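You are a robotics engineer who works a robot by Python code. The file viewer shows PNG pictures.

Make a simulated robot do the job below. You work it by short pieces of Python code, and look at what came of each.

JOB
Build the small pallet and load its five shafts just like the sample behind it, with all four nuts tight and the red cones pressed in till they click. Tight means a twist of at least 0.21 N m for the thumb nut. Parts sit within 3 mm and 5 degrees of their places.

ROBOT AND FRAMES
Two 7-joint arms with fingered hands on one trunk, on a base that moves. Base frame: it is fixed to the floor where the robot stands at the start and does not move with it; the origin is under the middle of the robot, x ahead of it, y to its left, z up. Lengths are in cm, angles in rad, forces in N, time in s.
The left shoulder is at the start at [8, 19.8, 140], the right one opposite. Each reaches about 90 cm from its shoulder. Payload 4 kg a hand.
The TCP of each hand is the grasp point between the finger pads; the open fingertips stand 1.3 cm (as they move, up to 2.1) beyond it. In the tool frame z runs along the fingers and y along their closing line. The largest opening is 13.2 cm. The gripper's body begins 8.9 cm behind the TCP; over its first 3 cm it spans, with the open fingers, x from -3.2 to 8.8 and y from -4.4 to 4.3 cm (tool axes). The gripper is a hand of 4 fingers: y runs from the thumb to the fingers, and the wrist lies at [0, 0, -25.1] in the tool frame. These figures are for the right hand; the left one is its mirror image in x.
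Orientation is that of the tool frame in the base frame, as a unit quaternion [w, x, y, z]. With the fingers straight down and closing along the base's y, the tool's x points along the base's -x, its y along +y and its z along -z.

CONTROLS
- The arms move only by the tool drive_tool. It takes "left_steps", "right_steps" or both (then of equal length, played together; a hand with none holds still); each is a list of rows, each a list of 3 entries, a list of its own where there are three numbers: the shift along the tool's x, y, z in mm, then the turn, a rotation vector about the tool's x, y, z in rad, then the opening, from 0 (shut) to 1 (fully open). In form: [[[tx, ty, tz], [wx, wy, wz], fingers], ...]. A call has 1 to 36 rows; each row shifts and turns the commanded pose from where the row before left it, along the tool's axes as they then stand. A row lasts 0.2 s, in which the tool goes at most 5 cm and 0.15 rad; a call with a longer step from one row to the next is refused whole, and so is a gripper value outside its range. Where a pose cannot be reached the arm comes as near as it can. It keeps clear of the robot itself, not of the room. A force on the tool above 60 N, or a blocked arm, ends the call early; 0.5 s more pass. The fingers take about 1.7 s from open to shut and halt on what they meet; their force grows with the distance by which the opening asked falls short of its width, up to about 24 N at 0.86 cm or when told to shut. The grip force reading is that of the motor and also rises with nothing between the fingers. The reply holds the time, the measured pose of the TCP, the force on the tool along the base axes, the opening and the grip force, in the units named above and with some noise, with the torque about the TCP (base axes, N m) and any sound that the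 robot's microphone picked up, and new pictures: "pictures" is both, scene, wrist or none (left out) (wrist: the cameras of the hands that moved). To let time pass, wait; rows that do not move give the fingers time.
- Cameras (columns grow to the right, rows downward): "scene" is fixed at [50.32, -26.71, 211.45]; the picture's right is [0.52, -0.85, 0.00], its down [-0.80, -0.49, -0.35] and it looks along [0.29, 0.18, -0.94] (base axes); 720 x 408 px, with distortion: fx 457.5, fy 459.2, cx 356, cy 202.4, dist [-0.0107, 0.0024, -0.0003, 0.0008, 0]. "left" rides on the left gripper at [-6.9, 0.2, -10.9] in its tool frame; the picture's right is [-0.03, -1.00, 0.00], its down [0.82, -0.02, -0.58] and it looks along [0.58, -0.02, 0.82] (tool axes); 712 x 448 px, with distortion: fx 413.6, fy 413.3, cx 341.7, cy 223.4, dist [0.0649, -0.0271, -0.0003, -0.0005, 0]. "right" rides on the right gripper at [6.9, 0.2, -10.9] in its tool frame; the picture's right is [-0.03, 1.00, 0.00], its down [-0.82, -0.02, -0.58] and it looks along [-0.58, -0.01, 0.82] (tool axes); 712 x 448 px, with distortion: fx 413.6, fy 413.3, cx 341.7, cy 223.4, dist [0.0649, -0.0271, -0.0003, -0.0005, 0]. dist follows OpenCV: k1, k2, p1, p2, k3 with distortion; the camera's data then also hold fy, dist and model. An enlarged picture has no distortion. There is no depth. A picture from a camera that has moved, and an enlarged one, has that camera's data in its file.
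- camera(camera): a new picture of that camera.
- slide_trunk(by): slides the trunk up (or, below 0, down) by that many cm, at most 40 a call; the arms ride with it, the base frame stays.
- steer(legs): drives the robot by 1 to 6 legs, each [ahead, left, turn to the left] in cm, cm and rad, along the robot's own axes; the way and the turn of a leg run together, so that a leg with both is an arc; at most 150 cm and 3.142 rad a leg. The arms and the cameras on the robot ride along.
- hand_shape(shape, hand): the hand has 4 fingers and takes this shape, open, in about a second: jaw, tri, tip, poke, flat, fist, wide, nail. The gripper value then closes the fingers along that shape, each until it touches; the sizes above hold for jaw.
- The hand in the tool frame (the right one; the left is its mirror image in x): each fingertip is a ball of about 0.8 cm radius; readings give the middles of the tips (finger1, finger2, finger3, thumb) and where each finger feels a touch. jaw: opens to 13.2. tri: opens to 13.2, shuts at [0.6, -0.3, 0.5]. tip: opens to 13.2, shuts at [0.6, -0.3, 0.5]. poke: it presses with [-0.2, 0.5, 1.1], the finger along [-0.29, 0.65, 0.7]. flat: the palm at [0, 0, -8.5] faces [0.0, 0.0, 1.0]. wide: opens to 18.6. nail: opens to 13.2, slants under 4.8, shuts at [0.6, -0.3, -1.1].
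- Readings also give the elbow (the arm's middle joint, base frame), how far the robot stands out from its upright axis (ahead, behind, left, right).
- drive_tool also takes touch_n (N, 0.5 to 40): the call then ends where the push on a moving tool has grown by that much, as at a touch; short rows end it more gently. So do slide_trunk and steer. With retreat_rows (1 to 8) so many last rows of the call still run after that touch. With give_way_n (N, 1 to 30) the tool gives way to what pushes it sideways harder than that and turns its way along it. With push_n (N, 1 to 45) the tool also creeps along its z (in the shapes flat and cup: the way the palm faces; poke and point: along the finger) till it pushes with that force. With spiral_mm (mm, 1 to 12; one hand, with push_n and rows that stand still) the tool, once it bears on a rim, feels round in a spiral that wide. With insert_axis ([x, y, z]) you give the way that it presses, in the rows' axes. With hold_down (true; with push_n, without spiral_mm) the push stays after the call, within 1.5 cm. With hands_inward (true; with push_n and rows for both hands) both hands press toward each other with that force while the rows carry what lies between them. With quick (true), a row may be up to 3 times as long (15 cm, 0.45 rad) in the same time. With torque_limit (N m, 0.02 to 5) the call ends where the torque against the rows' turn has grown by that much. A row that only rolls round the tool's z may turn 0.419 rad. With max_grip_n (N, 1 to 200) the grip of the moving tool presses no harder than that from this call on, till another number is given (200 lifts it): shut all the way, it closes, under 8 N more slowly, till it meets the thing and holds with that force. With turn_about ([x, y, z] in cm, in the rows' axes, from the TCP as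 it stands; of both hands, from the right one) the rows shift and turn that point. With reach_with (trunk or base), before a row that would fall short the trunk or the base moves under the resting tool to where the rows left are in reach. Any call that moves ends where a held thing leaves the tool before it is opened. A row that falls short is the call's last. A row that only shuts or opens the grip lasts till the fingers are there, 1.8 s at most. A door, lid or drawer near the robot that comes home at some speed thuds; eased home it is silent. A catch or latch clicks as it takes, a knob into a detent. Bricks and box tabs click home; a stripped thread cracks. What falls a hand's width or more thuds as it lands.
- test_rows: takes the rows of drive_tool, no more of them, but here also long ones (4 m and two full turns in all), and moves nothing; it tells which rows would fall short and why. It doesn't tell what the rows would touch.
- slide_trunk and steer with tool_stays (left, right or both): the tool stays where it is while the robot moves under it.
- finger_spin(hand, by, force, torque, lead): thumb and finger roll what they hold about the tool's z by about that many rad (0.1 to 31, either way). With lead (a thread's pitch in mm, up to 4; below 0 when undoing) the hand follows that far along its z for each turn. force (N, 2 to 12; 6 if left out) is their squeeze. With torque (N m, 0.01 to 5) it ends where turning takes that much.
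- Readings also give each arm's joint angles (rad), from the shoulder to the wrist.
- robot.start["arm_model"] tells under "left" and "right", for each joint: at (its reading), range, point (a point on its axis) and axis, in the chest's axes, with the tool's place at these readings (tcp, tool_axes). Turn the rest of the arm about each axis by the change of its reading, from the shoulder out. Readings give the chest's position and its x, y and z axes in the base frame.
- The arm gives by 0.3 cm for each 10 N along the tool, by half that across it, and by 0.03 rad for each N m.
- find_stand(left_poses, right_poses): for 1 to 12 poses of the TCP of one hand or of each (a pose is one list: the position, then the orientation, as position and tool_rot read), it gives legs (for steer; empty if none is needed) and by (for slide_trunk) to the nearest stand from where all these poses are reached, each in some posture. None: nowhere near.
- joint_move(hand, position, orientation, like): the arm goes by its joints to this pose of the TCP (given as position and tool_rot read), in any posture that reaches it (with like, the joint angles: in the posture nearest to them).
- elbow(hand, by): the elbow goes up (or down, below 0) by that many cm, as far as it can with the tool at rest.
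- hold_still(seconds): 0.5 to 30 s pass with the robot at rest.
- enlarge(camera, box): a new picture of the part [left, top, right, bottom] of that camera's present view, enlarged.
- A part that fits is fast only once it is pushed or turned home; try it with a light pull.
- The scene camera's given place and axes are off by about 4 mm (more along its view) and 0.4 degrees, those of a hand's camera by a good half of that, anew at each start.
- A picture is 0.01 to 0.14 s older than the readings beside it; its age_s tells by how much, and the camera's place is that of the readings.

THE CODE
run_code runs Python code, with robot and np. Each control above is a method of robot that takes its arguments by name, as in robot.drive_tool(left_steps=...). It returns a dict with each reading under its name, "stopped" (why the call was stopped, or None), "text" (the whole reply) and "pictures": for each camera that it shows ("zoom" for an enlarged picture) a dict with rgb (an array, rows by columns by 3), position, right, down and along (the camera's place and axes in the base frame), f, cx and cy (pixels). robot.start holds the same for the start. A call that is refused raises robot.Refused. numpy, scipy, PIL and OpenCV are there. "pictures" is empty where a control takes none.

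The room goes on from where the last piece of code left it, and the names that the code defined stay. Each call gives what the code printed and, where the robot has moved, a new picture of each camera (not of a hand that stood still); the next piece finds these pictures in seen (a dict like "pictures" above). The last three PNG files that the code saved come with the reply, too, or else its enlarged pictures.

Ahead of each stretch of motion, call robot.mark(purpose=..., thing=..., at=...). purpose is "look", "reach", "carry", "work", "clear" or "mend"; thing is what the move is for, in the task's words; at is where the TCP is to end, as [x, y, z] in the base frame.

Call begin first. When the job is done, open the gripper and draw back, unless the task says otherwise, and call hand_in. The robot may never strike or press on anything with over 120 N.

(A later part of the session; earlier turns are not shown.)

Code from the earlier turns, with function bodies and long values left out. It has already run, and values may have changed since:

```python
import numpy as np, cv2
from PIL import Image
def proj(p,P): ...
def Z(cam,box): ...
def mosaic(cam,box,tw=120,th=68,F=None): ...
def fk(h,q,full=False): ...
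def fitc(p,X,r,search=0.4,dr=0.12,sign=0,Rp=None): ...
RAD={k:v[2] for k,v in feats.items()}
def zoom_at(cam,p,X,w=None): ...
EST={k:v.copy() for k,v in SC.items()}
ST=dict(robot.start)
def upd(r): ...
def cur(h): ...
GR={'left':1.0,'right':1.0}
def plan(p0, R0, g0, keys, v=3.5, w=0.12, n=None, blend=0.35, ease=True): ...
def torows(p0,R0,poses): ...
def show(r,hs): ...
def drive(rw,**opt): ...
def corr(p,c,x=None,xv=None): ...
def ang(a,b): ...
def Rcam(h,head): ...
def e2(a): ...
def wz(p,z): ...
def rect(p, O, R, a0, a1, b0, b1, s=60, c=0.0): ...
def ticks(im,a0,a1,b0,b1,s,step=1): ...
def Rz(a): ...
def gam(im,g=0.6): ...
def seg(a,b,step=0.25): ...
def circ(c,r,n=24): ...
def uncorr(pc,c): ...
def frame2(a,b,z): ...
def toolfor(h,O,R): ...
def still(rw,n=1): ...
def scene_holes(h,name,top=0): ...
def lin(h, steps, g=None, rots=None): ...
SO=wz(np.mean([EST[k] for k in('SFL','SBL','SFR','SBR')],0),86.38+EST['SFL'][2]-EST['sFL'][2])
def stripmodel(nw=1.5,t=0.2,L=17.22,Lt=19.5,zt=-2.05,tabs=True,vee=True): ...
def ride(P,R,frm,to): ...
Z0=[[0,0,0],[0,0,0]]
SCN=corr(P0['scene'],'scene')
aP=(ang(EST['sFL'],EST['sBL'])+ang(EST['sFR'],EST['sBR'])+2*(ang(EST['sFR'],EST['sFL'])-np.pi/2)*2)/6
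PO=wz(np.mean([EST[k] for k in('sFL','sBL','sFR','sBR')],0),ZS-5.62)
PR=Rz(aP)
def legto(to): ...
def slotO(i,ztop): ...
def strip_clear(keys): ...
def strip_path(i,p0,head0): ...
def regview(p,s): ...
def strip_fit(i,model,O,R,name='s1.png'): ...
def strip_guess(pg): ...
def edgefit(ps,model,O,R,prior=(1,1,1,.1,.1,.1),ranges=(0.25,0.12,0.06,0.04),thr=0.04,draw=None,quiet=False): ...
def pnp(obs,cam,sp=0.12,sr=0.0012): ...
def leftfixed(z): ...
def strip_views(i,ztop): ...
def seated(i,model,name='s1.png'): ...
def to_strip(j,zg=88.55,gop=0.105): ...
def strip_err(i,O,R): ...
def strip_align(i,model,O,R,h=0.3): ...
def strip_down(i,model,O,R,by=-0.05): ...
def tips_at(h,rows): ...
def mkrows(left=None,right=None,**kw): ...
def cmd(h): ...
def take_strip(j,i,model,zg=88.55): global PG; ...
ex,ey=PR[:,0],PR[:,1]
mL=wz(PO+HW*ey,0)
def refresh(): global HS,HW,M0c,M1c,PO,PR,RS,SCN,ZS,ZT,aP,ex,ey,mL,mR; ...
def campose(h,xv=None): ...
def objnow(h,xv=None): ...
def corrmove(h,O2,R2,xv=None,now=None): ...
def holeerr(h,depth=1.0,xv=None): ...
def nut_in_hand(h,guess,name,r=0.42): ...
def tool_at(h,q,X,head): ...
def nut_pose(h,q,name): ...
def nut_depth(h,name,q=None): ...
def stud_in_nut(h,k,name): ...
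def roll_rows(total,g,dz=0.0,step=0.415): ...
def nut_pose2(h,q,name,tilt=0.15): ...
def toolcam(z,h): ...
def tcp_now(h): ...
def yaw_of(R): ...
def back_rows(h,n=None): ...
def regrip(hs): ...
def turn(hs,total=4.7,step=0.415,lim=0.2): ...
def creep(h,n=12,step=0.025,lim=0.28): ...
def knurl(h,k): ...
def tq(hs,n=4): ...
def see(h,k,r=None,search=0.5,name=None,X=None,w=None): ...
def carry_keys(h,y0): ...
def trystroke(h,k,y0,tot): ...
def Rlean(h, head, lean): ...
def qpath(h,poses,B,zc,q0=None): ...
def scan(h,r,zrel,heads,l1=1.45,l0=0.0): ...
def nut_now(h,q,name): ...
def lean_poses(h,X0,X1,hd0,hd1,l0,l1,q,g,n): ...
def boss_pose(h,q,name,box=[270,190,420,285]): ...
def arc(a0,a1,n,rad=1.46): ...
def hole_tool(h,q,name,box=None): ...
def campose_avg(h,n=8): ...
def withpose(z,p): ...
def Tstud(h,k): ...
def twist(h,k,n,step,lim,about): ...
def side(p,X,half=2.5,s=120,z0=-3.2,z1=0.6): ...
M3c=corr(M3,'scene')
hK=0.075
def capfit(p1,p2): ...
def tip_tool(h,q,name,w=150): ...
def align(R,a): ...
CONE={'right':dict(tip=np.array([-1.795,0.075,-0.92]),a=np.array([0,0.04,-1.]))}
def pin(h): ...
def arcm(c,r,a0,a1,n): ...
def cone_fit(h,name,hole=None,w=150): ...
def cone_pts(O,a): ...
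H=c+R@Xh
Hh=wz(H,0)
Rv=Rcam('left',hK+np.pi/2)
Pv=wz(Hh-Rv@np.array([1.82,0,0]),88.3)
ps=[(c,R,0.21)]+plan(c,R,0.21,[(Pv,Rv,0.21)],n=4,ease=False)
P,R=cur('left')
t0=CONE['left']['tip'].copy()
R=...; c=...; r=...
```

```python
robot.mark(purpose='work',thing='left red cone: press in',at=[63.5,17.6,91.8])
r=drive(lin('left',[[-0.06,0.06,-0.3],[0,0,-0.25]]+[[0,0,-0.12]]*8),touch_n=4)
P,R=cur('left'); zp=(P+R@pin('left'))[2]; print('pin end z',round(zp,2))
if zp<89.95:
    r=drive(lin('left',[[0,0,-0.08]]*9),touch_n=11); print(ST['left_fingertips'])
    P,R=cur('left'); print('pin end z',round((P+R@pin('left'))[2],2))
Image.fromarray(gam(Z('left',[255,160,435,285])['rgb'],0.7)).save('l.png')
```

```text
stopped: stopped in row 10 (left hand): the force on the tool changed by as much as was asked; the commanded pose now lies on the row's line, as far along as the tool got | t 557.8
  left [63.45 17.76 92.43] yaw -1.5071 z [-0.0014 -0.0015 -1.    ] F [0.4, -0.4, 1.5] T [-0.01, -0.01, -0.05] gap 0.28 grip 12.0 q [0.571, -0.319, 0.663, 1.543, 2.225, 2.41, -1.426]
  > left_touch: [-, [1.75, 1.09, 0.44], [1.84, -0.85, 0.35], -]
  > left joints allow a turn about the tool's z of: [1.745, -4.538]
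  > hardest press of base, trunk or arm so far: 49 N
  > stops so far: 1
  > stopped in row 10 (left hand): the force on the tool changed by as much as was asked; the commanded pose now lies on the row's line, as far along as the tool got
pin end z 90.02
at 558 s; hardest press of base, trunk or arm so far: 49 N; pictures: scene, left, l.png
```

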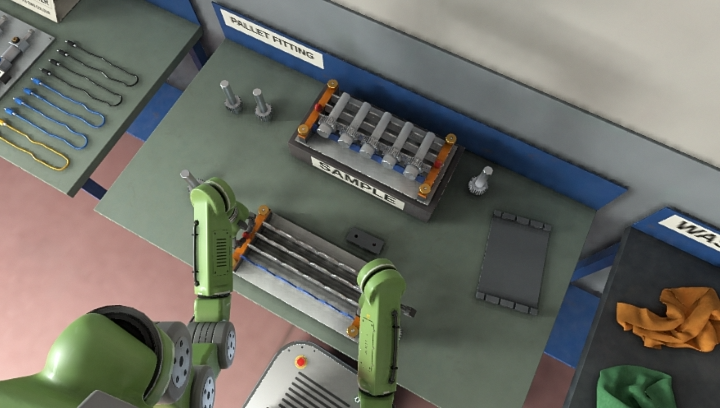

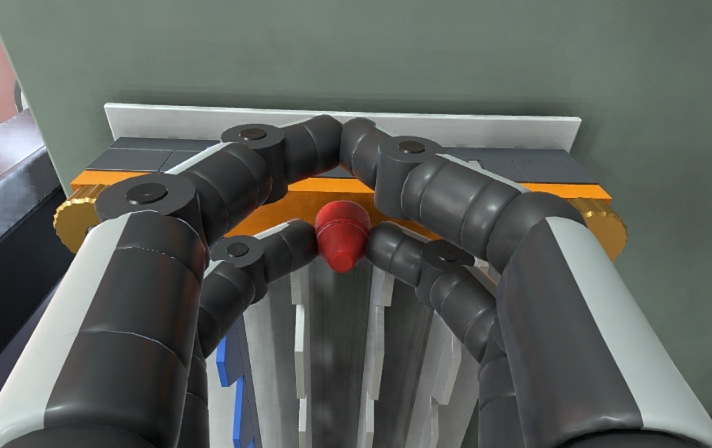

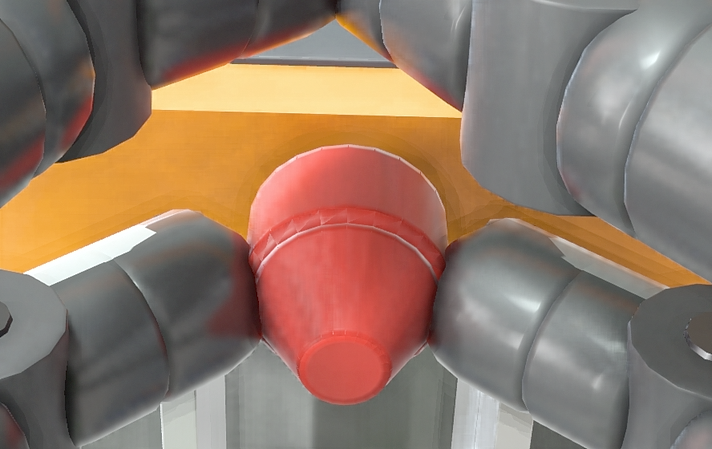

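```python
cone_fit('left','l0.png')
zt=toolcam(Z('left',[235,160,455,345]),'left'); P,R=cur('left'); Rb=R.T@PR; Og=R.T@(EST['mL']-P)
m=np.vstack([seg([-1.5,1.1,0],[1.2,1.1,0],0.1)]+[seg([sx*xx,-1.5,1.05],[sx*xx,-3.3,1.05],0.1) for sx in(1,-1) for xx in(1.6,2.0)])
O,Rn=edgefit([zt],m,Og,Rb,prior=(.3,.3,.03,.002,.002,.01),ranges=(0.2,0.1,0.05),draw='l.png')
print('hole - pin in base',(R@(O-pin('left'))).round(3),'model',(R@(Og-pin('left'))).round(3))
```

```text
left tip [ 1.866  0.126 -0.636] axis [ 0.027  0.013 -1.   ] axis in base [-0.01  -0.026  1.   ] pin [1.784 0.085 2.412]
edgefit n 92 med 0.005 dx [-0.029  0.01   0.026] [-0.0003 -0.     -0.0005]
hole - pin in base [ 0.049 -0.162  0.256] model [ 0.079 -0.171  0.23 ]
at 558 s; hardest press of base, trunk or arm so far: 49 N; pictures: l0.png, l.png
```

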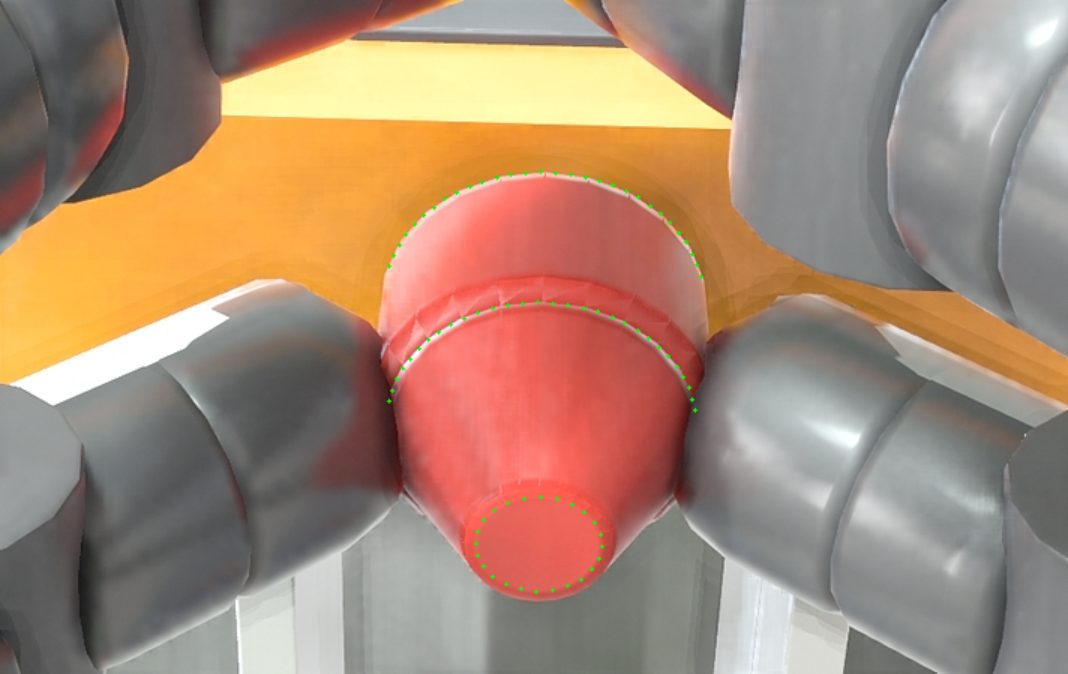

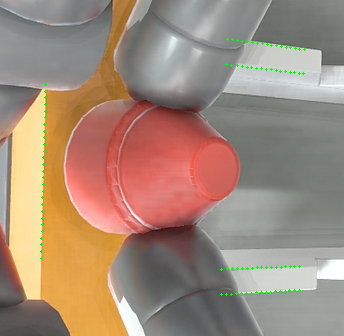

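```python
r=drive(lin('left',[[0.02,-0.08,0.04],[0.02,-0.08,0]]+[[0,0,-0.1]]*5),touch_n=4)
P,R=cur('left'); zp=(P+R@pin('left'))[2]; print('pin end z',round(zp,2))
if zp<89.8:
    r=drive(lin('left',[[0,0,-0.08]]*8),touch_n=11); print(ST['left_fingertips'])
    P,R=cur('left'); print('pin end z',round((P+R@pin('left'))[2],2))
Image.fromarray(gam(Z('left',[255,160,435,285])['rgb'],0.7)).save('l.png')
```

```text
stopped: stopped in row 7 (left hand): the force on the tool changed by as much as was asked; the commanded pose now lies on the row's line, as far along as the tool got | t 559.7
  left [63.57 17.5  92.3 ] yaw -1.5071 z [-0.0014 -0.0015 -1.    ] F [-0.1, 0.2, 0.4] T [-0.04, 0.0, -0.04] gap 0.28 grip 11.9 q [0.565, -0.321, 0.66, 1.545, 2.229, 2.405, -1.417]
  > left_touch: [-, [1.72, 1.08, 0.48], [1.71, -0.93, 0.37], -]
  > left joints allow a turn about the tool's z of: [1.745, -4.538]
  > hardest press of base, trunk or arm so far: 49 N
  > stops so far: 1
  > stopped in row 7 (left hand): the force on the tool changed by as much as was asked; the commanded pose now lies on the row's line, as far along as the tool got
pin end z 89.89
at 560 s; hardest press of base, trunk or arm so far: 49 N; pictures: scene, l.png
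```

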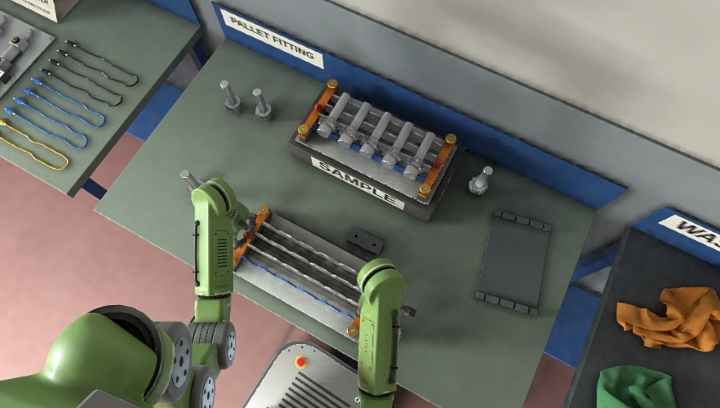

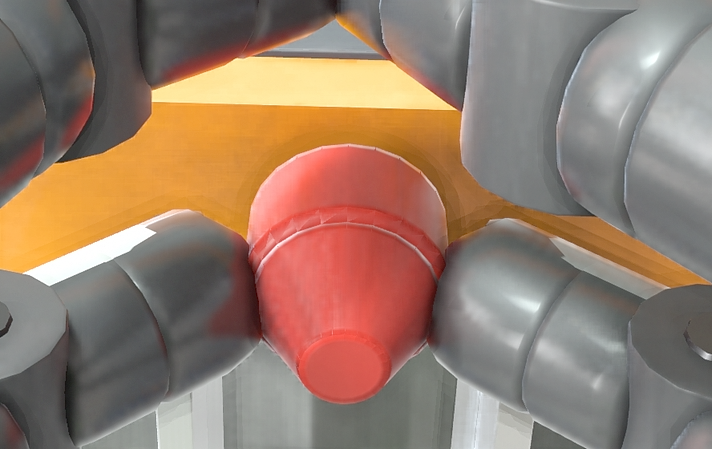

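```python
r=drive(lin('left',[[0,0,-0.08]]*9),touch_n=9); print(ST['left_fingertips'])
P,R=cur('left'); print('pin end z',round((P+R@pin('left'))[2],2))
Image.fromarray(gam(Z('left',[255,160,435,285])['rgb'],0.7)).save('l.png')
```

```text
stopped: None | t 561.6
  left [63.45 17.69 91.67] yaw -1.5071 z [ 0. -0. -1.] F [0.6, -0.2, 2.4] T [-0.06, -0.03, 0.04] gap 0.31 grip 12.1 q [0.565, -0.314, 0.637, 1.545, 2.25, 2.375, -1.396]
  > left_touch: [-, [1.75, 1.12, 0.44], [1.84, -0.96, 0.36], -]
  > left joints allow a turn about the tool's z of: [1.745, -4.538]
  > heard: snap
  > hardest press of base, trunk or arm so far: 49 N
  > stops so far: 1
[[-1.8, 0.7, 0.54], [1.84, 1.6, 0.42], [1.78, -1.38, 0.39], [-1.73, -0.35, 0.43]]
pin end z 89.26
at 562 s; hardest press of base, trunk or arm so far: 49 N; pictures: scene, left, l.png
```

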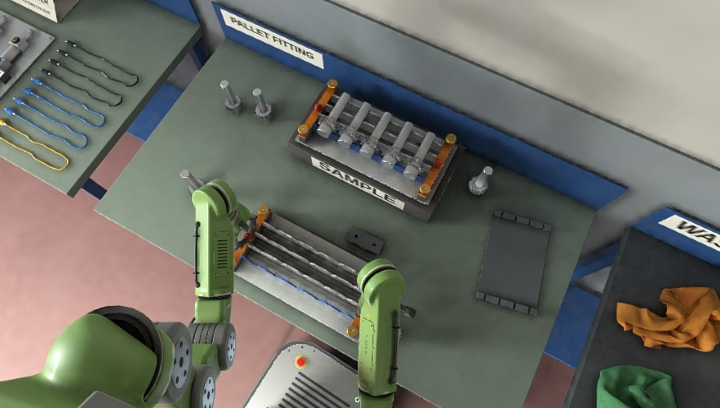

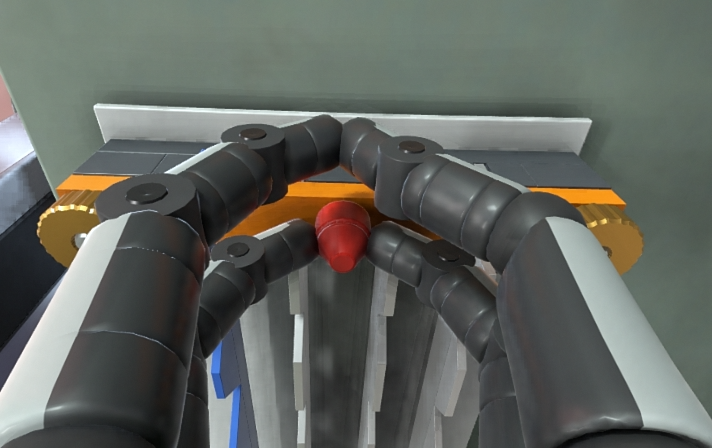

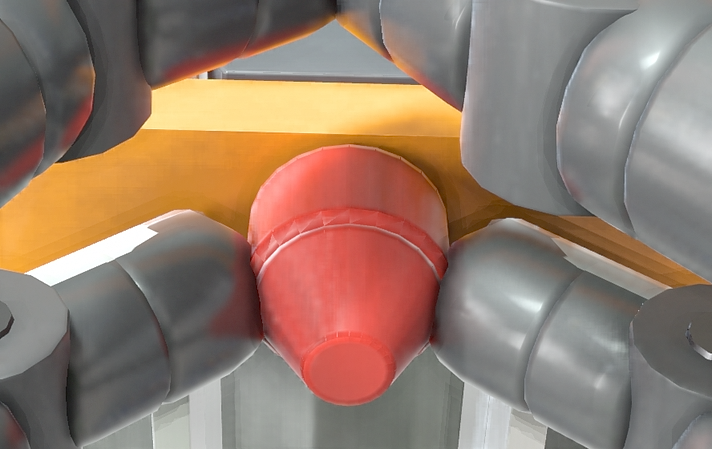

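```python
r=drive(lin('left',[[0,0,-0.08]]*4),touch_n=8)
za=Z('left',[255,160,435,285])
r=drive(lin('left',[[0,0,0.08]]*8),touch_n=0.5+4+max(0,ST['left_ft_force'][2]))
zb=Z('left',[255,160,435,285])
Image.fromarray(np.hstack([gam(za['rgb'],0.7),gam(zb['rgb'],0.7)])).save('l.png')
```

```text
stopped: None | t 562.6
  left [63.5  17.45 91.55] yaw -1.5071 z [ 0. -0. -1.] F [1.0, 0.2, 5.8] T [-0.11, 0.05, 0.01] gap 0.3 grip 12.4 q [0.564, -0.311, 0.632, 1.543, 2.255, 2.368, -1.389]
  > left_touch: [-, [1.71, 1.0, 0.46], [1.79, -0.79, 0.44], -]
  > left joints allow a turn about the tool's z of: [1.745, -4.538]
  > hardest press of base, trunk or arm so far: 49 N
  > stops so far: 1
stopped: None | t 564.4
  left [63.53 17.47 91.69] yaw -1.5071 z [-2.8e-03 -1.0e-04 -1.0e+00] F [-0.5, -1.7, -4.6] T [0.06, -0.01, -0.05] gap 0.28 grip 12.3 q [0.562, -0.314, 0.641, 1.541, 2.244, 2.381, -1.398]
  > left_touch: [-, [1.65, 1.14, 0.5], [1.73, -0.88, 0.34], -]
  > left joints allow a turn about the tool's z of: [1.745, -4.538]
  > hardest press of base, trunk or arm so far: 49 N
  > stops so far: 1
at 564 s; hardest press of base, trunk or arm so far: 49 N; pictures: scene, l.png
```

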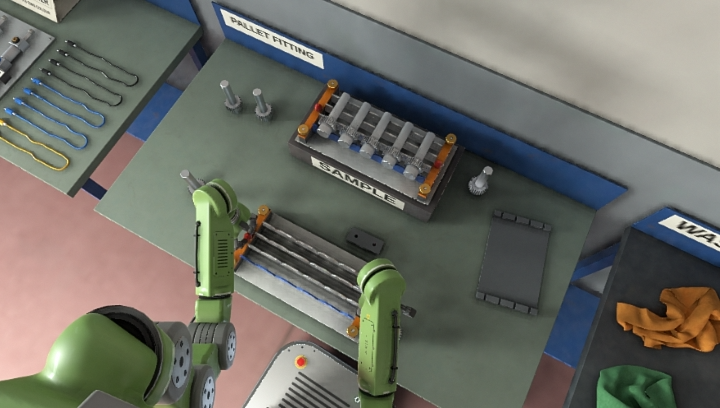

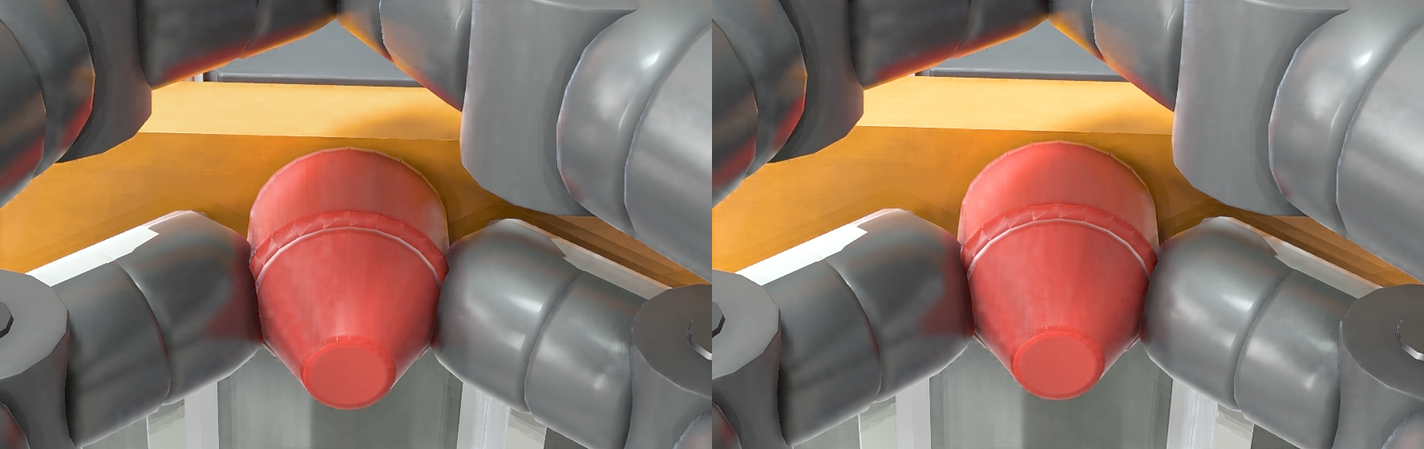

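```python
for k in('SFL','SBL','SFR','SBR'):
    X,rr,ov=fitc(M3c,EST[k],0.42,search=0.3,dr=0.05); print(k,X.round(2),round(rr,3)); EST[k+'2']=X
SO2=wz(np.mean([EST[k+'2'] for k in('SFL','SBL','SFR','SBR')],0),99.85-5.58); print(SO2,SO)
aS=(ang(EST['SFR2'],EST['SFL2'])+ang(EST['SBR2'],EST['SBL2']))/2-np.pi/2; SR2=Rz(aS); print(aS)
def circx(x,r,a0=0,a1=2*np.pi,n=48):
    t=np.linspace(a0,a1,n,endpoint=False); return np.c_[np.full(n,x),r*np.cos(t),r*np.sin(t),0*t,-np.sin(t),np.cos(t)]
ims=[]
for ys in(13.2,6.6,0,-6.6,-13.2):
    C=SO2+SR2@np.array([0,ys,5.22]); zs=corr(zoom_at('scene',SCN,C,w=120),'scene')
    O1,_=edgefit([zs],circx(0,1.72),C+SR2@[-7,0,0],SR2,prior=(1,.3,.005,.001,.001,.001),ranges=(0.4,0.2,0.1,0.05),quiet=True)
    O2,_=edgefit([zs],circx(0,1.17,0.5,2.6,24),C+SR2@[7,0,0],SR2,prior=(1,.1,.005,.001,.001,.001),ranges=(0.4,0.2,0.1,0.05),quiet=True)
    print(ys,'hub end',(SR2.T@(O1-SO2)).round(2),'shank end',(SR2.T@(O2-SO2)).round(2))
    im=gam(zs['rgb'],0.8).copy()
    for u_,v_ in proj(zs,np.vstack([O1+circx(0,1.72)[:,:3]@SR2.T,O2+circx(0,1.17,0.5,2.6,24)[:,:3]@SR2.T,O1+circx(2.9,2.7,0,np.pi)[:,:3]@SR2.T,O1+circx(5.0,2.7,0,np.pi)[:,:3]@SR2.T])): cv2.circle(im,(int(round(u_)),int(round(v_))),1,(255,0,0),-1)
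    ims.append(im)
Image.fromarray(cv2.resize(ims[2],None,fx=2,fy=2,interpolation=cv2.INTER_CUBIC)).save('a.png')
Image.fromarray(ticks(gam(rect(M3c,SO2+[0,0,5.22],SR2,-11,11,-21,21,36),0.8),-11,11,-21,21,36)).save('b.png')
```

```text
SFL [95.15 17.78 99.85] 0.415
SBL [111.7   18.81  99.85] 0.421
SFR [ 97.42 -19.09  99.85] 0.417
SBR [113.97 -18.07  99.85] 0.412
[104.55732917  -0.14076814  94.27      ] [ 1.04536320e+02 -9.20791372e-02  9.43566581e+01]
0.061567906534815586
13.2 hub end [-7.01 13.15  5.22] shank end [ 6.91 13.17  5.22]
6.6 hub end [-7.    6.55  5.22] shank end [6.92 6.58 5.22]
0 hub end [-6.99  0.01  5.22] shank end [ 6.92 -0.02  5.22]
-6.6 hub end [-6.99 -6.6   5.22] shank end [ 6.91 -6.6   5.22]
-13.2 hub end [ -7.01 -13.17   5.22] shank end [  6.91 -13.19   5.22]
at 564 s; hardest press of base, trunk or arm so far: 49 N; pictures: a.png, b.png
```

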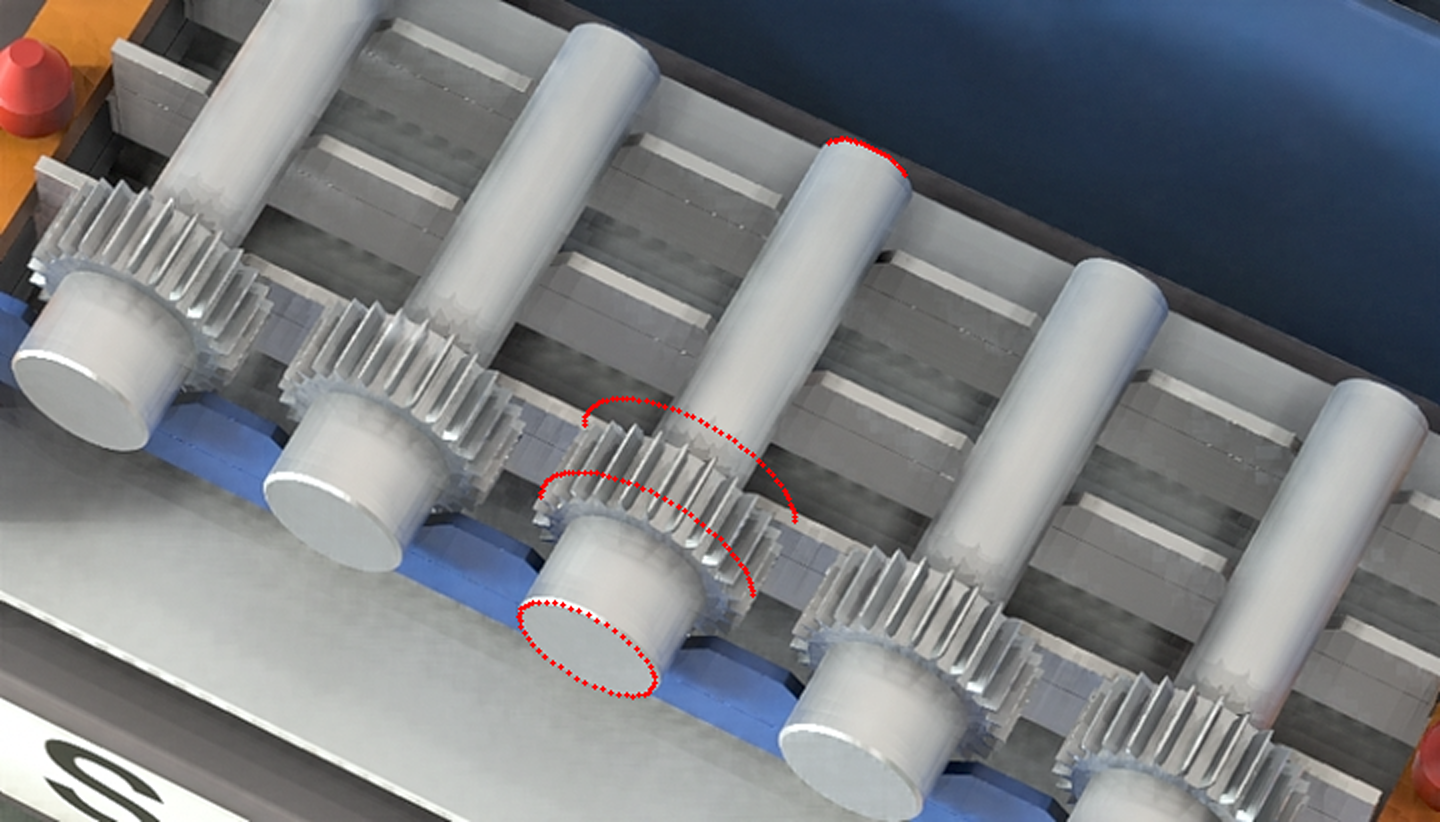

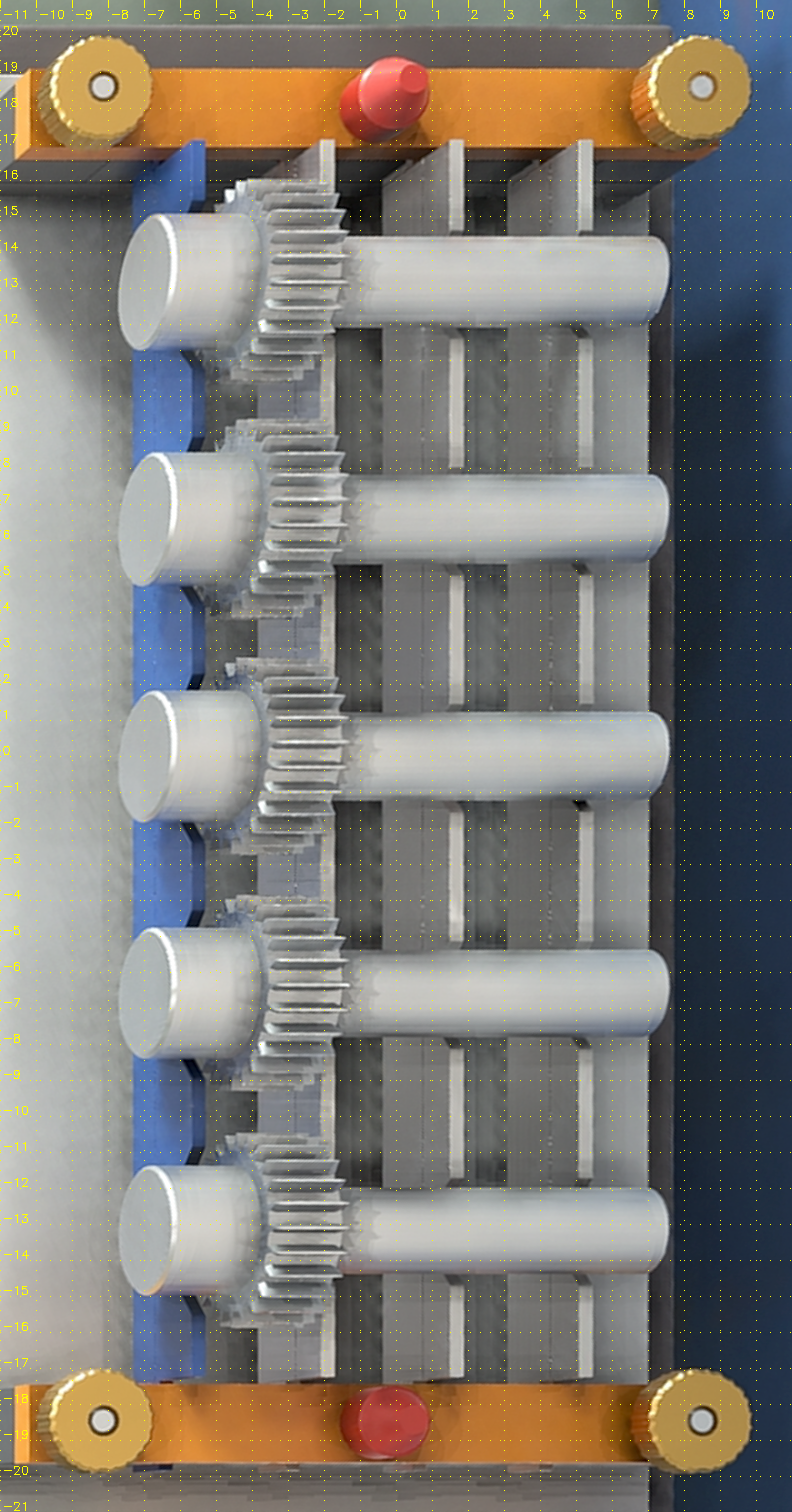

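```python
ZG=85.05+8.8
def dbox(P,O,a,lo,hi):
    q=(P-O)@Rz(a); d=np.maximum(np.maximum(np.array(lo)-q,q-np.array(hi)),0); return np.linalg.norm(d,axis=-1)
def dcyl(P,c,r,z0,z1):
    dr=np.maximum(np.linalg.norm(P[...,:2]-np.array(c)[:2],axis=-1)-r,0); dz=np.maximum(np.maximum(z0-P[...,2],P[...,2]-z1),0); return np.hypot(dr,dz)
STAND=['h1','h2','h3','h4','h5']; LOADED=[]
def env(P,skip=()):
    D={'table':dbox(P,np.array([0,0,0.]),0.055,[50.9,-71,80],[120,53,85.05]),
       'plinth':dbox(P,SO2,aS,[-11.5,-22.9,-10],[11.5,22.9,-1.2]),'sample':dbox(P,SO2,aS,[-10,-20,-1.2],[10,20,6.3]),'sshafts':dbox(P,SO2,aS,[-7,-16,0],[7,16,7.95]),
       'pallet':dbox(P,PO,aP,[-9.8,-20,-1.2],[9.8,20,5.62]),'rack':dbox(P,np.array([83,-45,85.05]),0.25,[0,-16.5,0],[29,0,2.6]),'back':dbox(P,np.array([0,0,0.]),0.055,[117,-71,80],[125,53,110])}
    for k in STAND:
        if k not in skip: D[k]=np.minimum(dcyl(P,EST[k],1.2,85,99.07),dcyl(P,EST[k],2.7,87.4,89.5))
    for y in LOADED: D['slot%.0f'%y]=np.minimum(dbox(P,PO,aP,[-4.6,y-2.7,0],[-2.6,y+2.7,7.95]),dbox(P,PO,aP,[-7,y-1.8,0],[7,y+1.8,7]))
    return D
def hand_spheres(h,g):
    s=1 if h=='right' else -1; t=0.8+6.6*g; m=3.9+0.45*t; out=[]
    for x in(1.8,-1.8):
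        for sy in(1,-1):
            for y,z,r in((t,0.5,0.9),(t+1.4,-0.9,1.05),((t+1.4+m)/2,-2.7,1.0),(m,-4.6,1.15),((m+3)/2,-6.8,1.1)): out.append([x,sy*y,z,r])
    out+=[[0,1.3,-11.5,3.4],[0,-1.3,-11.5,3.4],[0,0,-15,3.8],[0,0,-19.5,4.2],[s*7.2,0,-11,1.9],[s*4.8,0,-12,1.2]]
    return np.array(out)
def shaft_spheres(h):
    s=1 if h=='right' else -1
    return np.array([[s*x,0,0.3,r] for x,r in((4.4,1.45),(2,1.2),(0,1.2),(-2,1.2),(-5.4,2.9),(-7.6,2.15))])
def check(h,poses,B=None,zc=None,skip=(),held=False,q0=None,every=3):
    B=np.array(ST['robot x, y, heading']) if B is None else np.array(B); zc=ST['chest position'][2] if zc is None else zc
    o=qpath(h,poses,B,zc,q0); best={}; D=Rz(B[2]); C=np.array([B[0]+0.18,B[1],zc])
    for i,((p,R,g),(q,e)) in enumerate(zip(poses,o)):
        S=hand_spheres(h,max(g,0.15) if held else g); S=np.vstack([S,shaft_spheres(h)]) if held else S
        P=p+S[:,:3]@R.T; rad=S[:,3]; pts=fk(h,q,True)[2]@D.T+C
        A=np.vstack([pts[5]+(pts[3]-pts[5])*a for a in np.linspace(0,1,8)]); P=np.vstack([P,A]); rad=np.r_[rad,5.5,[5.3]*5,6.5,6.5]
        for k,d in env(P,skip).items():
            m=(d-rad).min()
            if m<best.get(k,(99,))[0]: best[k]=(round(float(m),1),i,int((d-rad).argmin()))
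    Q=np.array([q for q,e in o]); print(h,'n',len(poses),'ik err %.3f'%max(e for q,e in o),'max dq %.2f'%np.abs(np.diff(Q,axis=0)).max(),{k:v for k,v in best.items() if v[0]<5})
    for i in list(range(0,len(Q),every))+[len(Q)-1]: print('   ',i,Q[i].round(2),round(o[i][1],3))
    return Q[-1]
def K(h,p,head,lean,g=None): return (np.array(p,float),Rlean(h,head,lean),g)
def dirv(a): return np.array([np.cos(a),np.sin(a),0])
B2=np.array([33,-27,0.005]); ZC2=134.5
th2=0.2; G2=wz(EST['h2'],ZG)-0.3*dirv(th2)
p0,R0=np.array([82,-31.5,93.8]),Rcam('right',-1.2)
q0=qpath('right',[(p0,R0)],B2,ZC2)[0][0]
keys=[K('right',[90,-39,95.5],-0.7,0.5,0.36),K('right',[99,-41,96],-0.3,1.1),K('right',[102.5,-37,94.5],0.0,1.5),K('right',G2-7*dirv(th2),th2,np.pi/2),K('right',G2,th2,np.pi/2)]
ps=plan(p0,R0,0.22,keys,v=2.5,w=0.11); qg=check('right',ps,B2,ZC2,skip=('h2',),q0=q0)
```

```text
right n 25 ik err 0.001 max dq 0.91 {'table': (3.3, 24, 26), 'plinth': (2.4, 24, 18), 'rack': (3.6, 24, 13), 'h1': (3.7, 17, 29)}
    0 [-0.35 -0.1   1.05  1.01  2.1   2.54 -1.06] 0.0
    3 [-0.37 -0.1   1.05  1.    2.02  2.38 -1.19] 0.0
    6 [-0.37 -0.12  1.01  1.06  2.    2.13 -1.28] 0.0
    9 [-0.38 -0.18  0.9   1.19  2.06  1.74 -1.22] 0.0
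    12 [-0.35 -0.21  0.77  1.26  2.12  1.28 -1.09] 0.0
    15 [-0.31 -0.19  0.59  1.27  2.1   0.77 -0.86] 0.0
    18 [-0.26  0.04  0.15  1.31  1.54  0.31 -0.11] 0.001
    21 [-0.23  0.37 -0.23  1.24  0.17  0.21  1.3 ] 0.001
    24 [-0.23  0.58 -0.25  0.96  0.04  0.33  1.37] 0.0
    24 [-0.23  0.58 -0.25  0.96  0.04  0.33  1.37] 0.0
at 564 s; hardest press of base, trunk or arm so far: 49 N; pictures: none, as the robot has not moved
```

```python
B2=np.array([33,-29,0.005]); ZC2=134.5
th2=0.13; G2=wz(EST['h2'],ZG)-0.3*dirv(th2)
p0,R0=np.array([83,-33,93.8]),Rcam('right',-1.2)
q0=qpath('right',[(p0,R0)],B2,ZC2)[0][0]
keysA=[K('right',[92,-40,95.5],-0.75,0.55,0.34),K('right',[101,-43,95.5],-0.4,1.2),K('right',[105.5,-39,94.3],-0.15,1.54),K('right',G2-5*dirv(th2),th2,np.pi/2)]
ps=plan(p0,R0,0.22,keysA+[K('right',G2,th2,np.pi/2)],v=2.5,w=0.11); qg=check('right',ps,B2,ZC2,skip=('h2',),q0=q0,every=2)
def slot(y,dz=0): return PO+PR@np.array([1.8,y,5.22+0.3+dz])
p1=G2+[0,0,7.5]
keysB=[K('right',[104,-40,101.5],-0.25,1.5),K('right',[93,-39,101.5],-0.4,1.0),K('right',[79,-28,100.5],-0.25,0.45),K('right',slot(-13.2,6),aP,0)]
ps=plan(p1,Rlean('right',th2,np.pi/2),0,keysB,v=2.5,w=0.09); check('right',ps,B2,ZC2+7.5,skip=('h2',),q0=qg,held=True)
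```

```text
right n 24 ik err 0.001 max dq 0.31 {'table': (3.3, 20, 26), 'plinth': (2.1, 23, 18), 'rack': (3.5, 19, 13), 'h1': (3.9, 15, 29)}
    0 [-0.36 -0.05  1.01  0.97  2.11  2.52 -1.04] 0.001
    2 [-0.38 -0.03  1.01  0.96  2.05  2.42 -1.11] 0.0
    4 [-0.39 -0.02  0.98  0.97  1.99  2.26 -1.16] 0.0
    6 [-0.4  -0.02  0.94  1.    1.96  2.08 -1.19] 0.0
    8 [-0.41 -0.06  0.87  1.07  1.97  1.82 -1.13] 0.0
    10 [-0.41 -0.09  0.78  1.13  1.97  1.53 -1.01] 0.0
    12 [-0.39 -0.09  0.67  1.15  1.93  1.22 -0.86] 0.0
    14 [-0.36 -0.05  0.54  1.13  1.81  0.91 -0.62] 0.0
    16 [-0.34  0.08  0.32  1.09  1.49  0.65 -0.19] 0.0
    18 [-0.33  0.2   0.13  1.07  1.11  0.48  0.26] 0.001
    20 [-0.32  0.31 -0.02  1.09  0.71  0.32  0.72] 0.001
    22 [-0.31  0.5  -0.11  0.89  0.5   0.39  0.9 ] 0.001
    23 [-0.31  0.55 -0.13  0.83  0.45  0.41  0.94] 0.0
right n 27 ik err 0.001 max dq 0.27 {'pallet': (2.7, 26, 30), 'rack': (4.1, 5, 31)}
    0 [-0.31  0.52 -0.1   0.87  0.57  0.41  0.83] 0.0
    3 [-0.35  0.27  0.07  1.06  1.2   0.55  0.14] 0.0
    6 [-0.4   0.05  0.27  1.22  1.61  0.82 -0.38] 0.0
    9 [-0.47 -0.12  0.47  1.38  1.9   1.18 -0.84] 0.0
    12 [-0.55 -0.22  0.62  1.47  1.98  1.55 -1.12] 0.0
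    15 [-0.63 -0.28  0.73  1.5   2.01  1.86 -1.32] 0.0
    18 [-0.71 -0.29  0.83  1.46  2.03  2.14 -1.46] 0.0
    21 [-0.79 -0.25  0.89  1.36  2.06  2.33 -1.6 ] 0.0
    24 [-0.87 -0.16  0.9   1.21  2.13  2.46 -1.69] 0.0
    26 [-0.9  -0.12  0.88  1.16  2.17  2.49 -1.71] 0.001
at 564 s; hardest press of base, trunk or arm so far: 49 N; pictures: none, as the robot has not moved
```

```python
B0=np.array(ST['robot x, y, heading']); sh=wz(B0-B2,0)+[0,0,ST['chest position'][2]-ZC2]; print(sh)
cl,Rl=cmd('left'); c,R=cmd('right')
ll=[Z0+[0.22]]*2+torows(cl,Rl,plan(cl,Rl,0.22,[(wz(cl,96),None,None),([67,24,102.5],Rcam('left',1.45),None)],n=8))
rr=torows(c,R,plan(c,R,0.22,[(p0+sh,R0,None)],n=10))
t=robot.test_rows(left_steps=ll,right_steps=rr)['text']; print(t)
robot.mark(purpose='reach',thing='shaft at the far right',at=[float(x) for x in G2])
if t.startswith('every'):
    r=drive({'left_steps':ll,'right_steps':rr})
    if not r['stopped']:
        r=upd(robot.steer(legs=[legto(B2)])); show(r,['left','right']); print(ST['robot x, y, heading'],ST['chest position'])
    if not r['stopped']:
        r=upd(robot.slide_trunk(by=ZC2-ST['chest position'][2])); show(r,['left','right']); print(ST['chest position'])
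```

```text
[-6.17  8.49  7.63]
every row is in reach
left fingertips at the last pose, as now bent (base frame): [[66.5, 25.8, 102.0], [65.2, 22.4, 102.0], [68.2, 22.0, 102.1], [67.5, 25.7, 102.1]]
right fingertips at the last pose, as now bent (base frame): [[75.4, -27.0, 100.9], [74.1, -23.7, 101.0], [78.3, -22.0, 101.0], [79.6, -25.5, 101.0]]
stopped: None | t 568.4
  left [ 67.14  23.88 102.67] yaw -1.6896 z [-0.0027  0.003  -1.    ] F [0.0, 0.3, 1.1] T [0.0, 0.0, -0.02] gap 2.85 grip 0.2 q [0.649, -0.227, 1.091, 1.15, 1.986, 2.704, -1.923]
  right [ 76.94 -24.54 101.38] yaw -1.2037 z [-0.0011 -0.0016 -1.    ] F [0.4, -0.1, 0.8] T [0.02, 0.0, -0.02] gap 3.05 grip 0.1 q [-0.354, -0.04, 0.965, 1.028, 2.115, 2.555, -1.037]
  > left joints allow a turn about the tool's z of: [1.396, -5.061]
  > right joints allow a turn about the tool's z of: [4.189, -2.269]
  > hardest press of base, trunk or arm so far: 49 N
  > stops so far: 1
stopped: None | t 570.2
  left [ 73.29  15.18 102.66] yaw -1.6868 z [-0.0038  0.0073 -1.    ] F [0.1, -0.1, -0.2] T [0.02, 0.01, 0.0] gap 2.85 grip 0.0 q [0.648, -0.227, 1.091, 1.15, 1.984, 2.704, -1.923]
  right [ 83.19 -33.27 101.14] yaw -1.2010 z [-0.005   0.0034 -1.    ] F [0.9, 0.0, 0.0] T [0.07, 0.0, -0.01] gap 3.05 grip 0.1 q [-0.354, -0.04, 0.965, 1.028, 2.115, 2.555, -1.037]
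  > hardest press of base, trunk or arm so far: 49 N
  > stops so far: 1
[33.15, -28.94, 0.005] [33.39, -29.48, 142.59]
stopped: None | t 571.7
  left [72.98 15.41 94.69] yaw -1.6868 z [-0.0013  0.0015 -1.    ] F [0.0, -0.1, 0.4] T [-0.01, -0.01, 0.0] gap 2.85 grip 0.1 q [0.648, -0.22, 1.073, 1.161, 1.986, 2.704, -1.922]
  right [ 82.81 -32.95  93.45] yaw -1.2010 z [-2.8e-03 -5.0e-04 -1.0e+00] F [-0.7, 0.6, 0.5] T [0.01, 0.01, -0.02] gap 3.05 grip 0.1 q [-0.353, -0.033, 0.951, 1.037, 2.115, 2.555, -1.037]
  > hardest press of base, trunk or arm so far: 49 N
  > stops so far: 1
[33.05, -28.9, 134.66]
at 572 s; hardest press of base, trunk or arm so far: 49 N; pictures: scene, right, left
```

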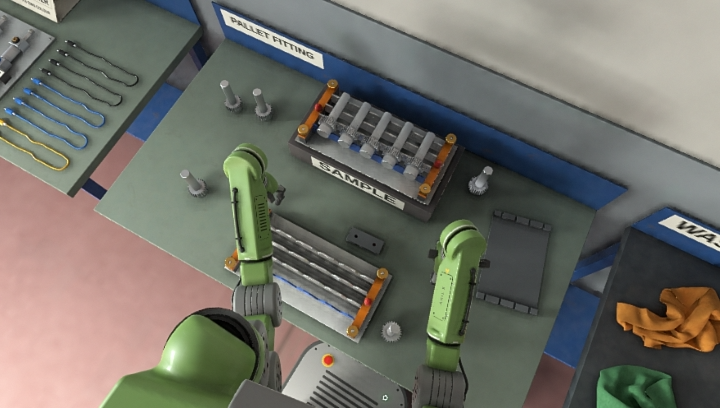

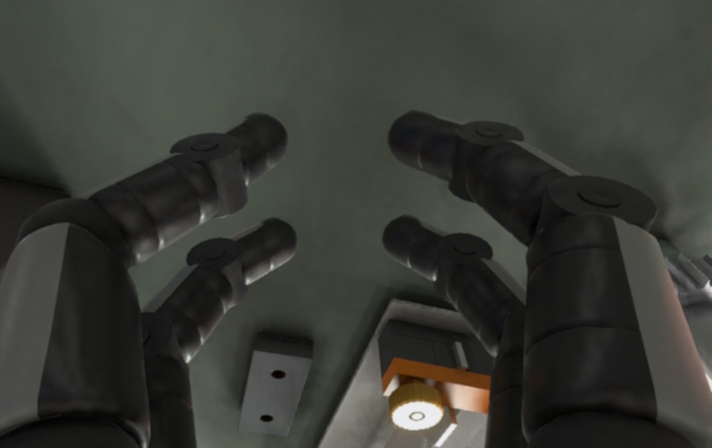

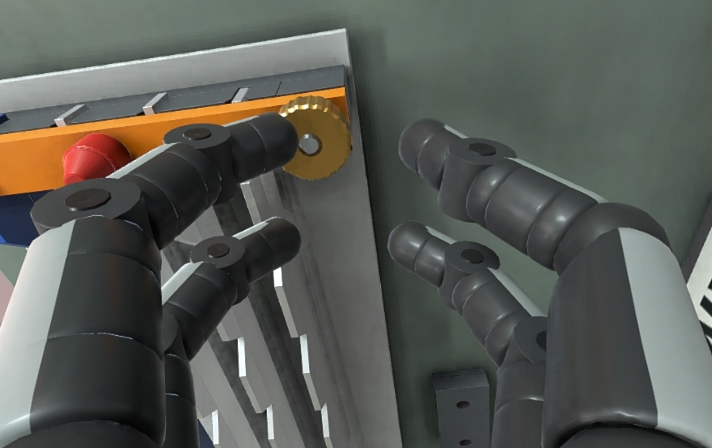

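```python
c,R=cmd('right'); ps=plan(c,R,GR['right'],keysA,v=2.5,w=0.11); check('right',ps,skip=(),every=50)
rr=torows(c,R,ps); t=robot.test_rows(right_steps=rr)['text']; print(t)
def shaft_model(h,standing=True):
    # frame: z along the shaft, origin at the shank's end
    return np.vstack([circ([0,0,0],1.1,36)])
def shaft_top(h,k,name):
    z=corr(zoom_at(h,campose(h),EST[k]-[0,0,0.5],w=200),h); X,rr_,ov=fitc(z,EST[k],RAD[k],search=0.6,dr=0.04)
    im=gam(z['rgb'],0.7).copy()
    for u_,v_ in proj(z,X+circ([0,0,0],rr_,36)[:,:3]): cv2.circle(im,(int(round(u_)),int(round(v_))),1,(0,255,0),-1)
    Image.fromarray(im).save(name); print(h,k,X.round(2),(X-EST[k]).round(2),round(rr_,3),RAD[k]); return X
if t.startswith('every'):
    r=drive({'right_steps':rr}); print(ST['chest position'])
    Xs=see('scene','h2',search=0.4)
```

```text
right n 22 ik err 0.001 max dq 0.32 {'table': (3.3, 21, 26), 'plinth': (2.4, 21, 18), 'rack': (3.5, 19, 13), 'h1': (3.9, 15, 29), 'h2': (2.7, 19, 15)}
    0 [-0.35 -0.03  0.95  1.03  2.1   2.54 -1.05] 0.001
    21 [-0.33  0.3  -0.03  1.11  0.73  0.33  0.69] 0.001
every row is in reach
right fingertips at the last pose, as now bent (base frame): [[106.7, -33.7, 95.6], [106.7, -33.6, 92.0], [106.1, -29.2, 92.0], [106.1, -29.3, 95.7]]
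stopped: None | t 577.0
  right [105.99 -31.53  93.86] yaw 0.0637 z [ 0.9919  0.1271 -0.0071] F [0.4, -0.1, -0.7] T [0.02, -0.02, 0.0] gap 4.5 grip 0.1 q [-0.33, 0.29, -0.003, 1.093, 0.768, 0.325, 0.661]
  > right joints allow a turn about the tool's z of: [2.269, -4.014]
  > hardest press of base, trunk or arm so far: 49 N
  > stops so far: 1
[33.07, -28.89, 134.66]
scene h2 [111.07 -30.83  99.07] [-0.1   0.01  0.  ] 1.187
at 577 s; hardest press of base, trunk or arm so far: 49 N; pictures: scene, right, 1408_zoom.png
```

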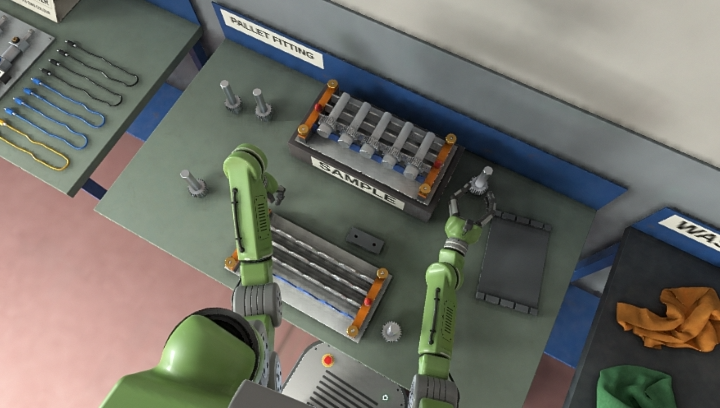

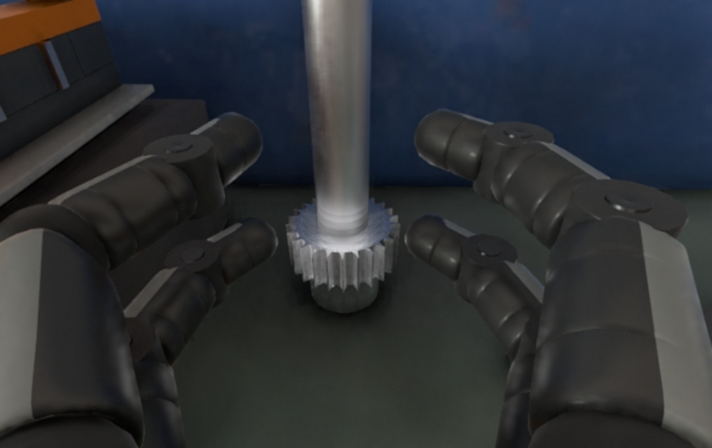

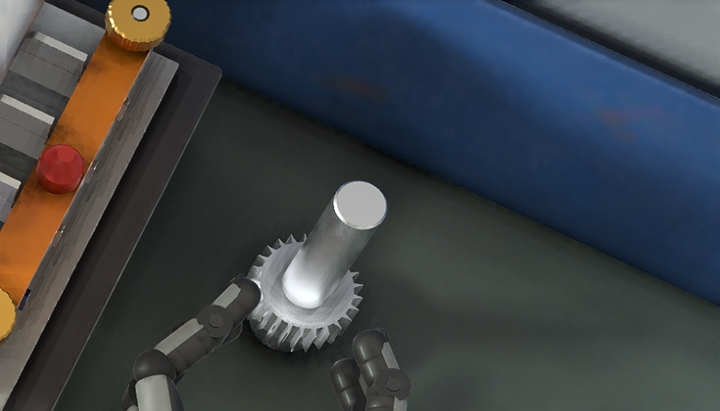

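```python
def frame_to(a,v):
    a=np.array(a,float)/np.linalg.norm(a); x=v-a*(v@a); x/=np.linalg.norm(x); return np.stack([x,np.cross(a,x),a],1)
def shaft_edges(C,O,a,z0=5.2,z1=13.5):
    Rs=frame_to(a,C-O); d=(C-O)@Rs[:,0]; out=[]
    for r,za,zb in((1.2,z0,z1),):
        t=np.arccos(r/d)
        for s in(1,-1): out.append(seg([r*np.cos(t),s*r*np.sin(t),za],[r*np.cos(t),s*r*np.sin(t),zb],0.2))
    out.append(arcm([0,0,4.4],1.2,-1.2,1.2,20)); out.append(arcm([0,0,0.08],1.79,-0.9,0.9,20)); out.append(arcm([0,0,14],1.11,0,2*np.pi,40)[:-1])
    return np.vstack(out),Rs
def tool_mosaic(h,box,F=1100): return toolcam(mosaic(h,box,tw=200,th=126,F=F),h)
def shaft_fit(h,O,a,name,prior=(.4,.4,.3,.05,.05,.001)):
    zt=tool_mosaic(h,[242,0,442,400]); C=zt['position']
    for it in range(2):
        m,Rs=shaft_edges(C,O,a); Oc=O+Rs[:,2]*8.8; m2=m.copy(); m2[:,2]-=8.8
        Oc,Rs=edgefit([zt],m2,Oc,Rs,prior=prior,ranges=(0.3,0.15,0.08,0.04) if it==0 else (0.06,0.04),quiet=it==0); a=Rs[:,2]; O=Oc-8.8*a
    im=gam(zt['rgb'],0.7).copy()
    for u_,v_ in proj(zt,O+np.vstack([m,circ([0,0,4.4],2.7,48),arcm([0,0,2.4],2.7,-1.3,1.3,20)])[:,:3]@Rs.T): cv2.circle(im,(int(round(u_)),int(round(v_))),1,(0,255,0),-1)
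    Image.fromarray(np.rot90(im,-1)).save(name); print(h,'grip point of shaft in tool',Oc.round(3),'axis',a.round(4)); return O,a
P,R=cur('right'); O,a=shaft_fit('right',R.T@(wz(EST['h2'],85.05)-P),R.T@np.array([0,0,1.]),'r.png',prior=(.4,.4,.1,.003,.003,.001))
print('world',(P+R@O).round(2))
```

```text
edgefit n 122 med 0.003 dx [ 0.008 -0.     0.022] [-0.     -0.0017 -0.    ]
right grip point of shaft in tool [ 0.105 -0.012  5.236] axis [ 1.0e+00 -6.0e-04 -3.6e-03]
world [111.15 -30.86  85.13]
at 577 s; hardest press of base, trunk or arm so far: 49 N; pictures: r.png
```

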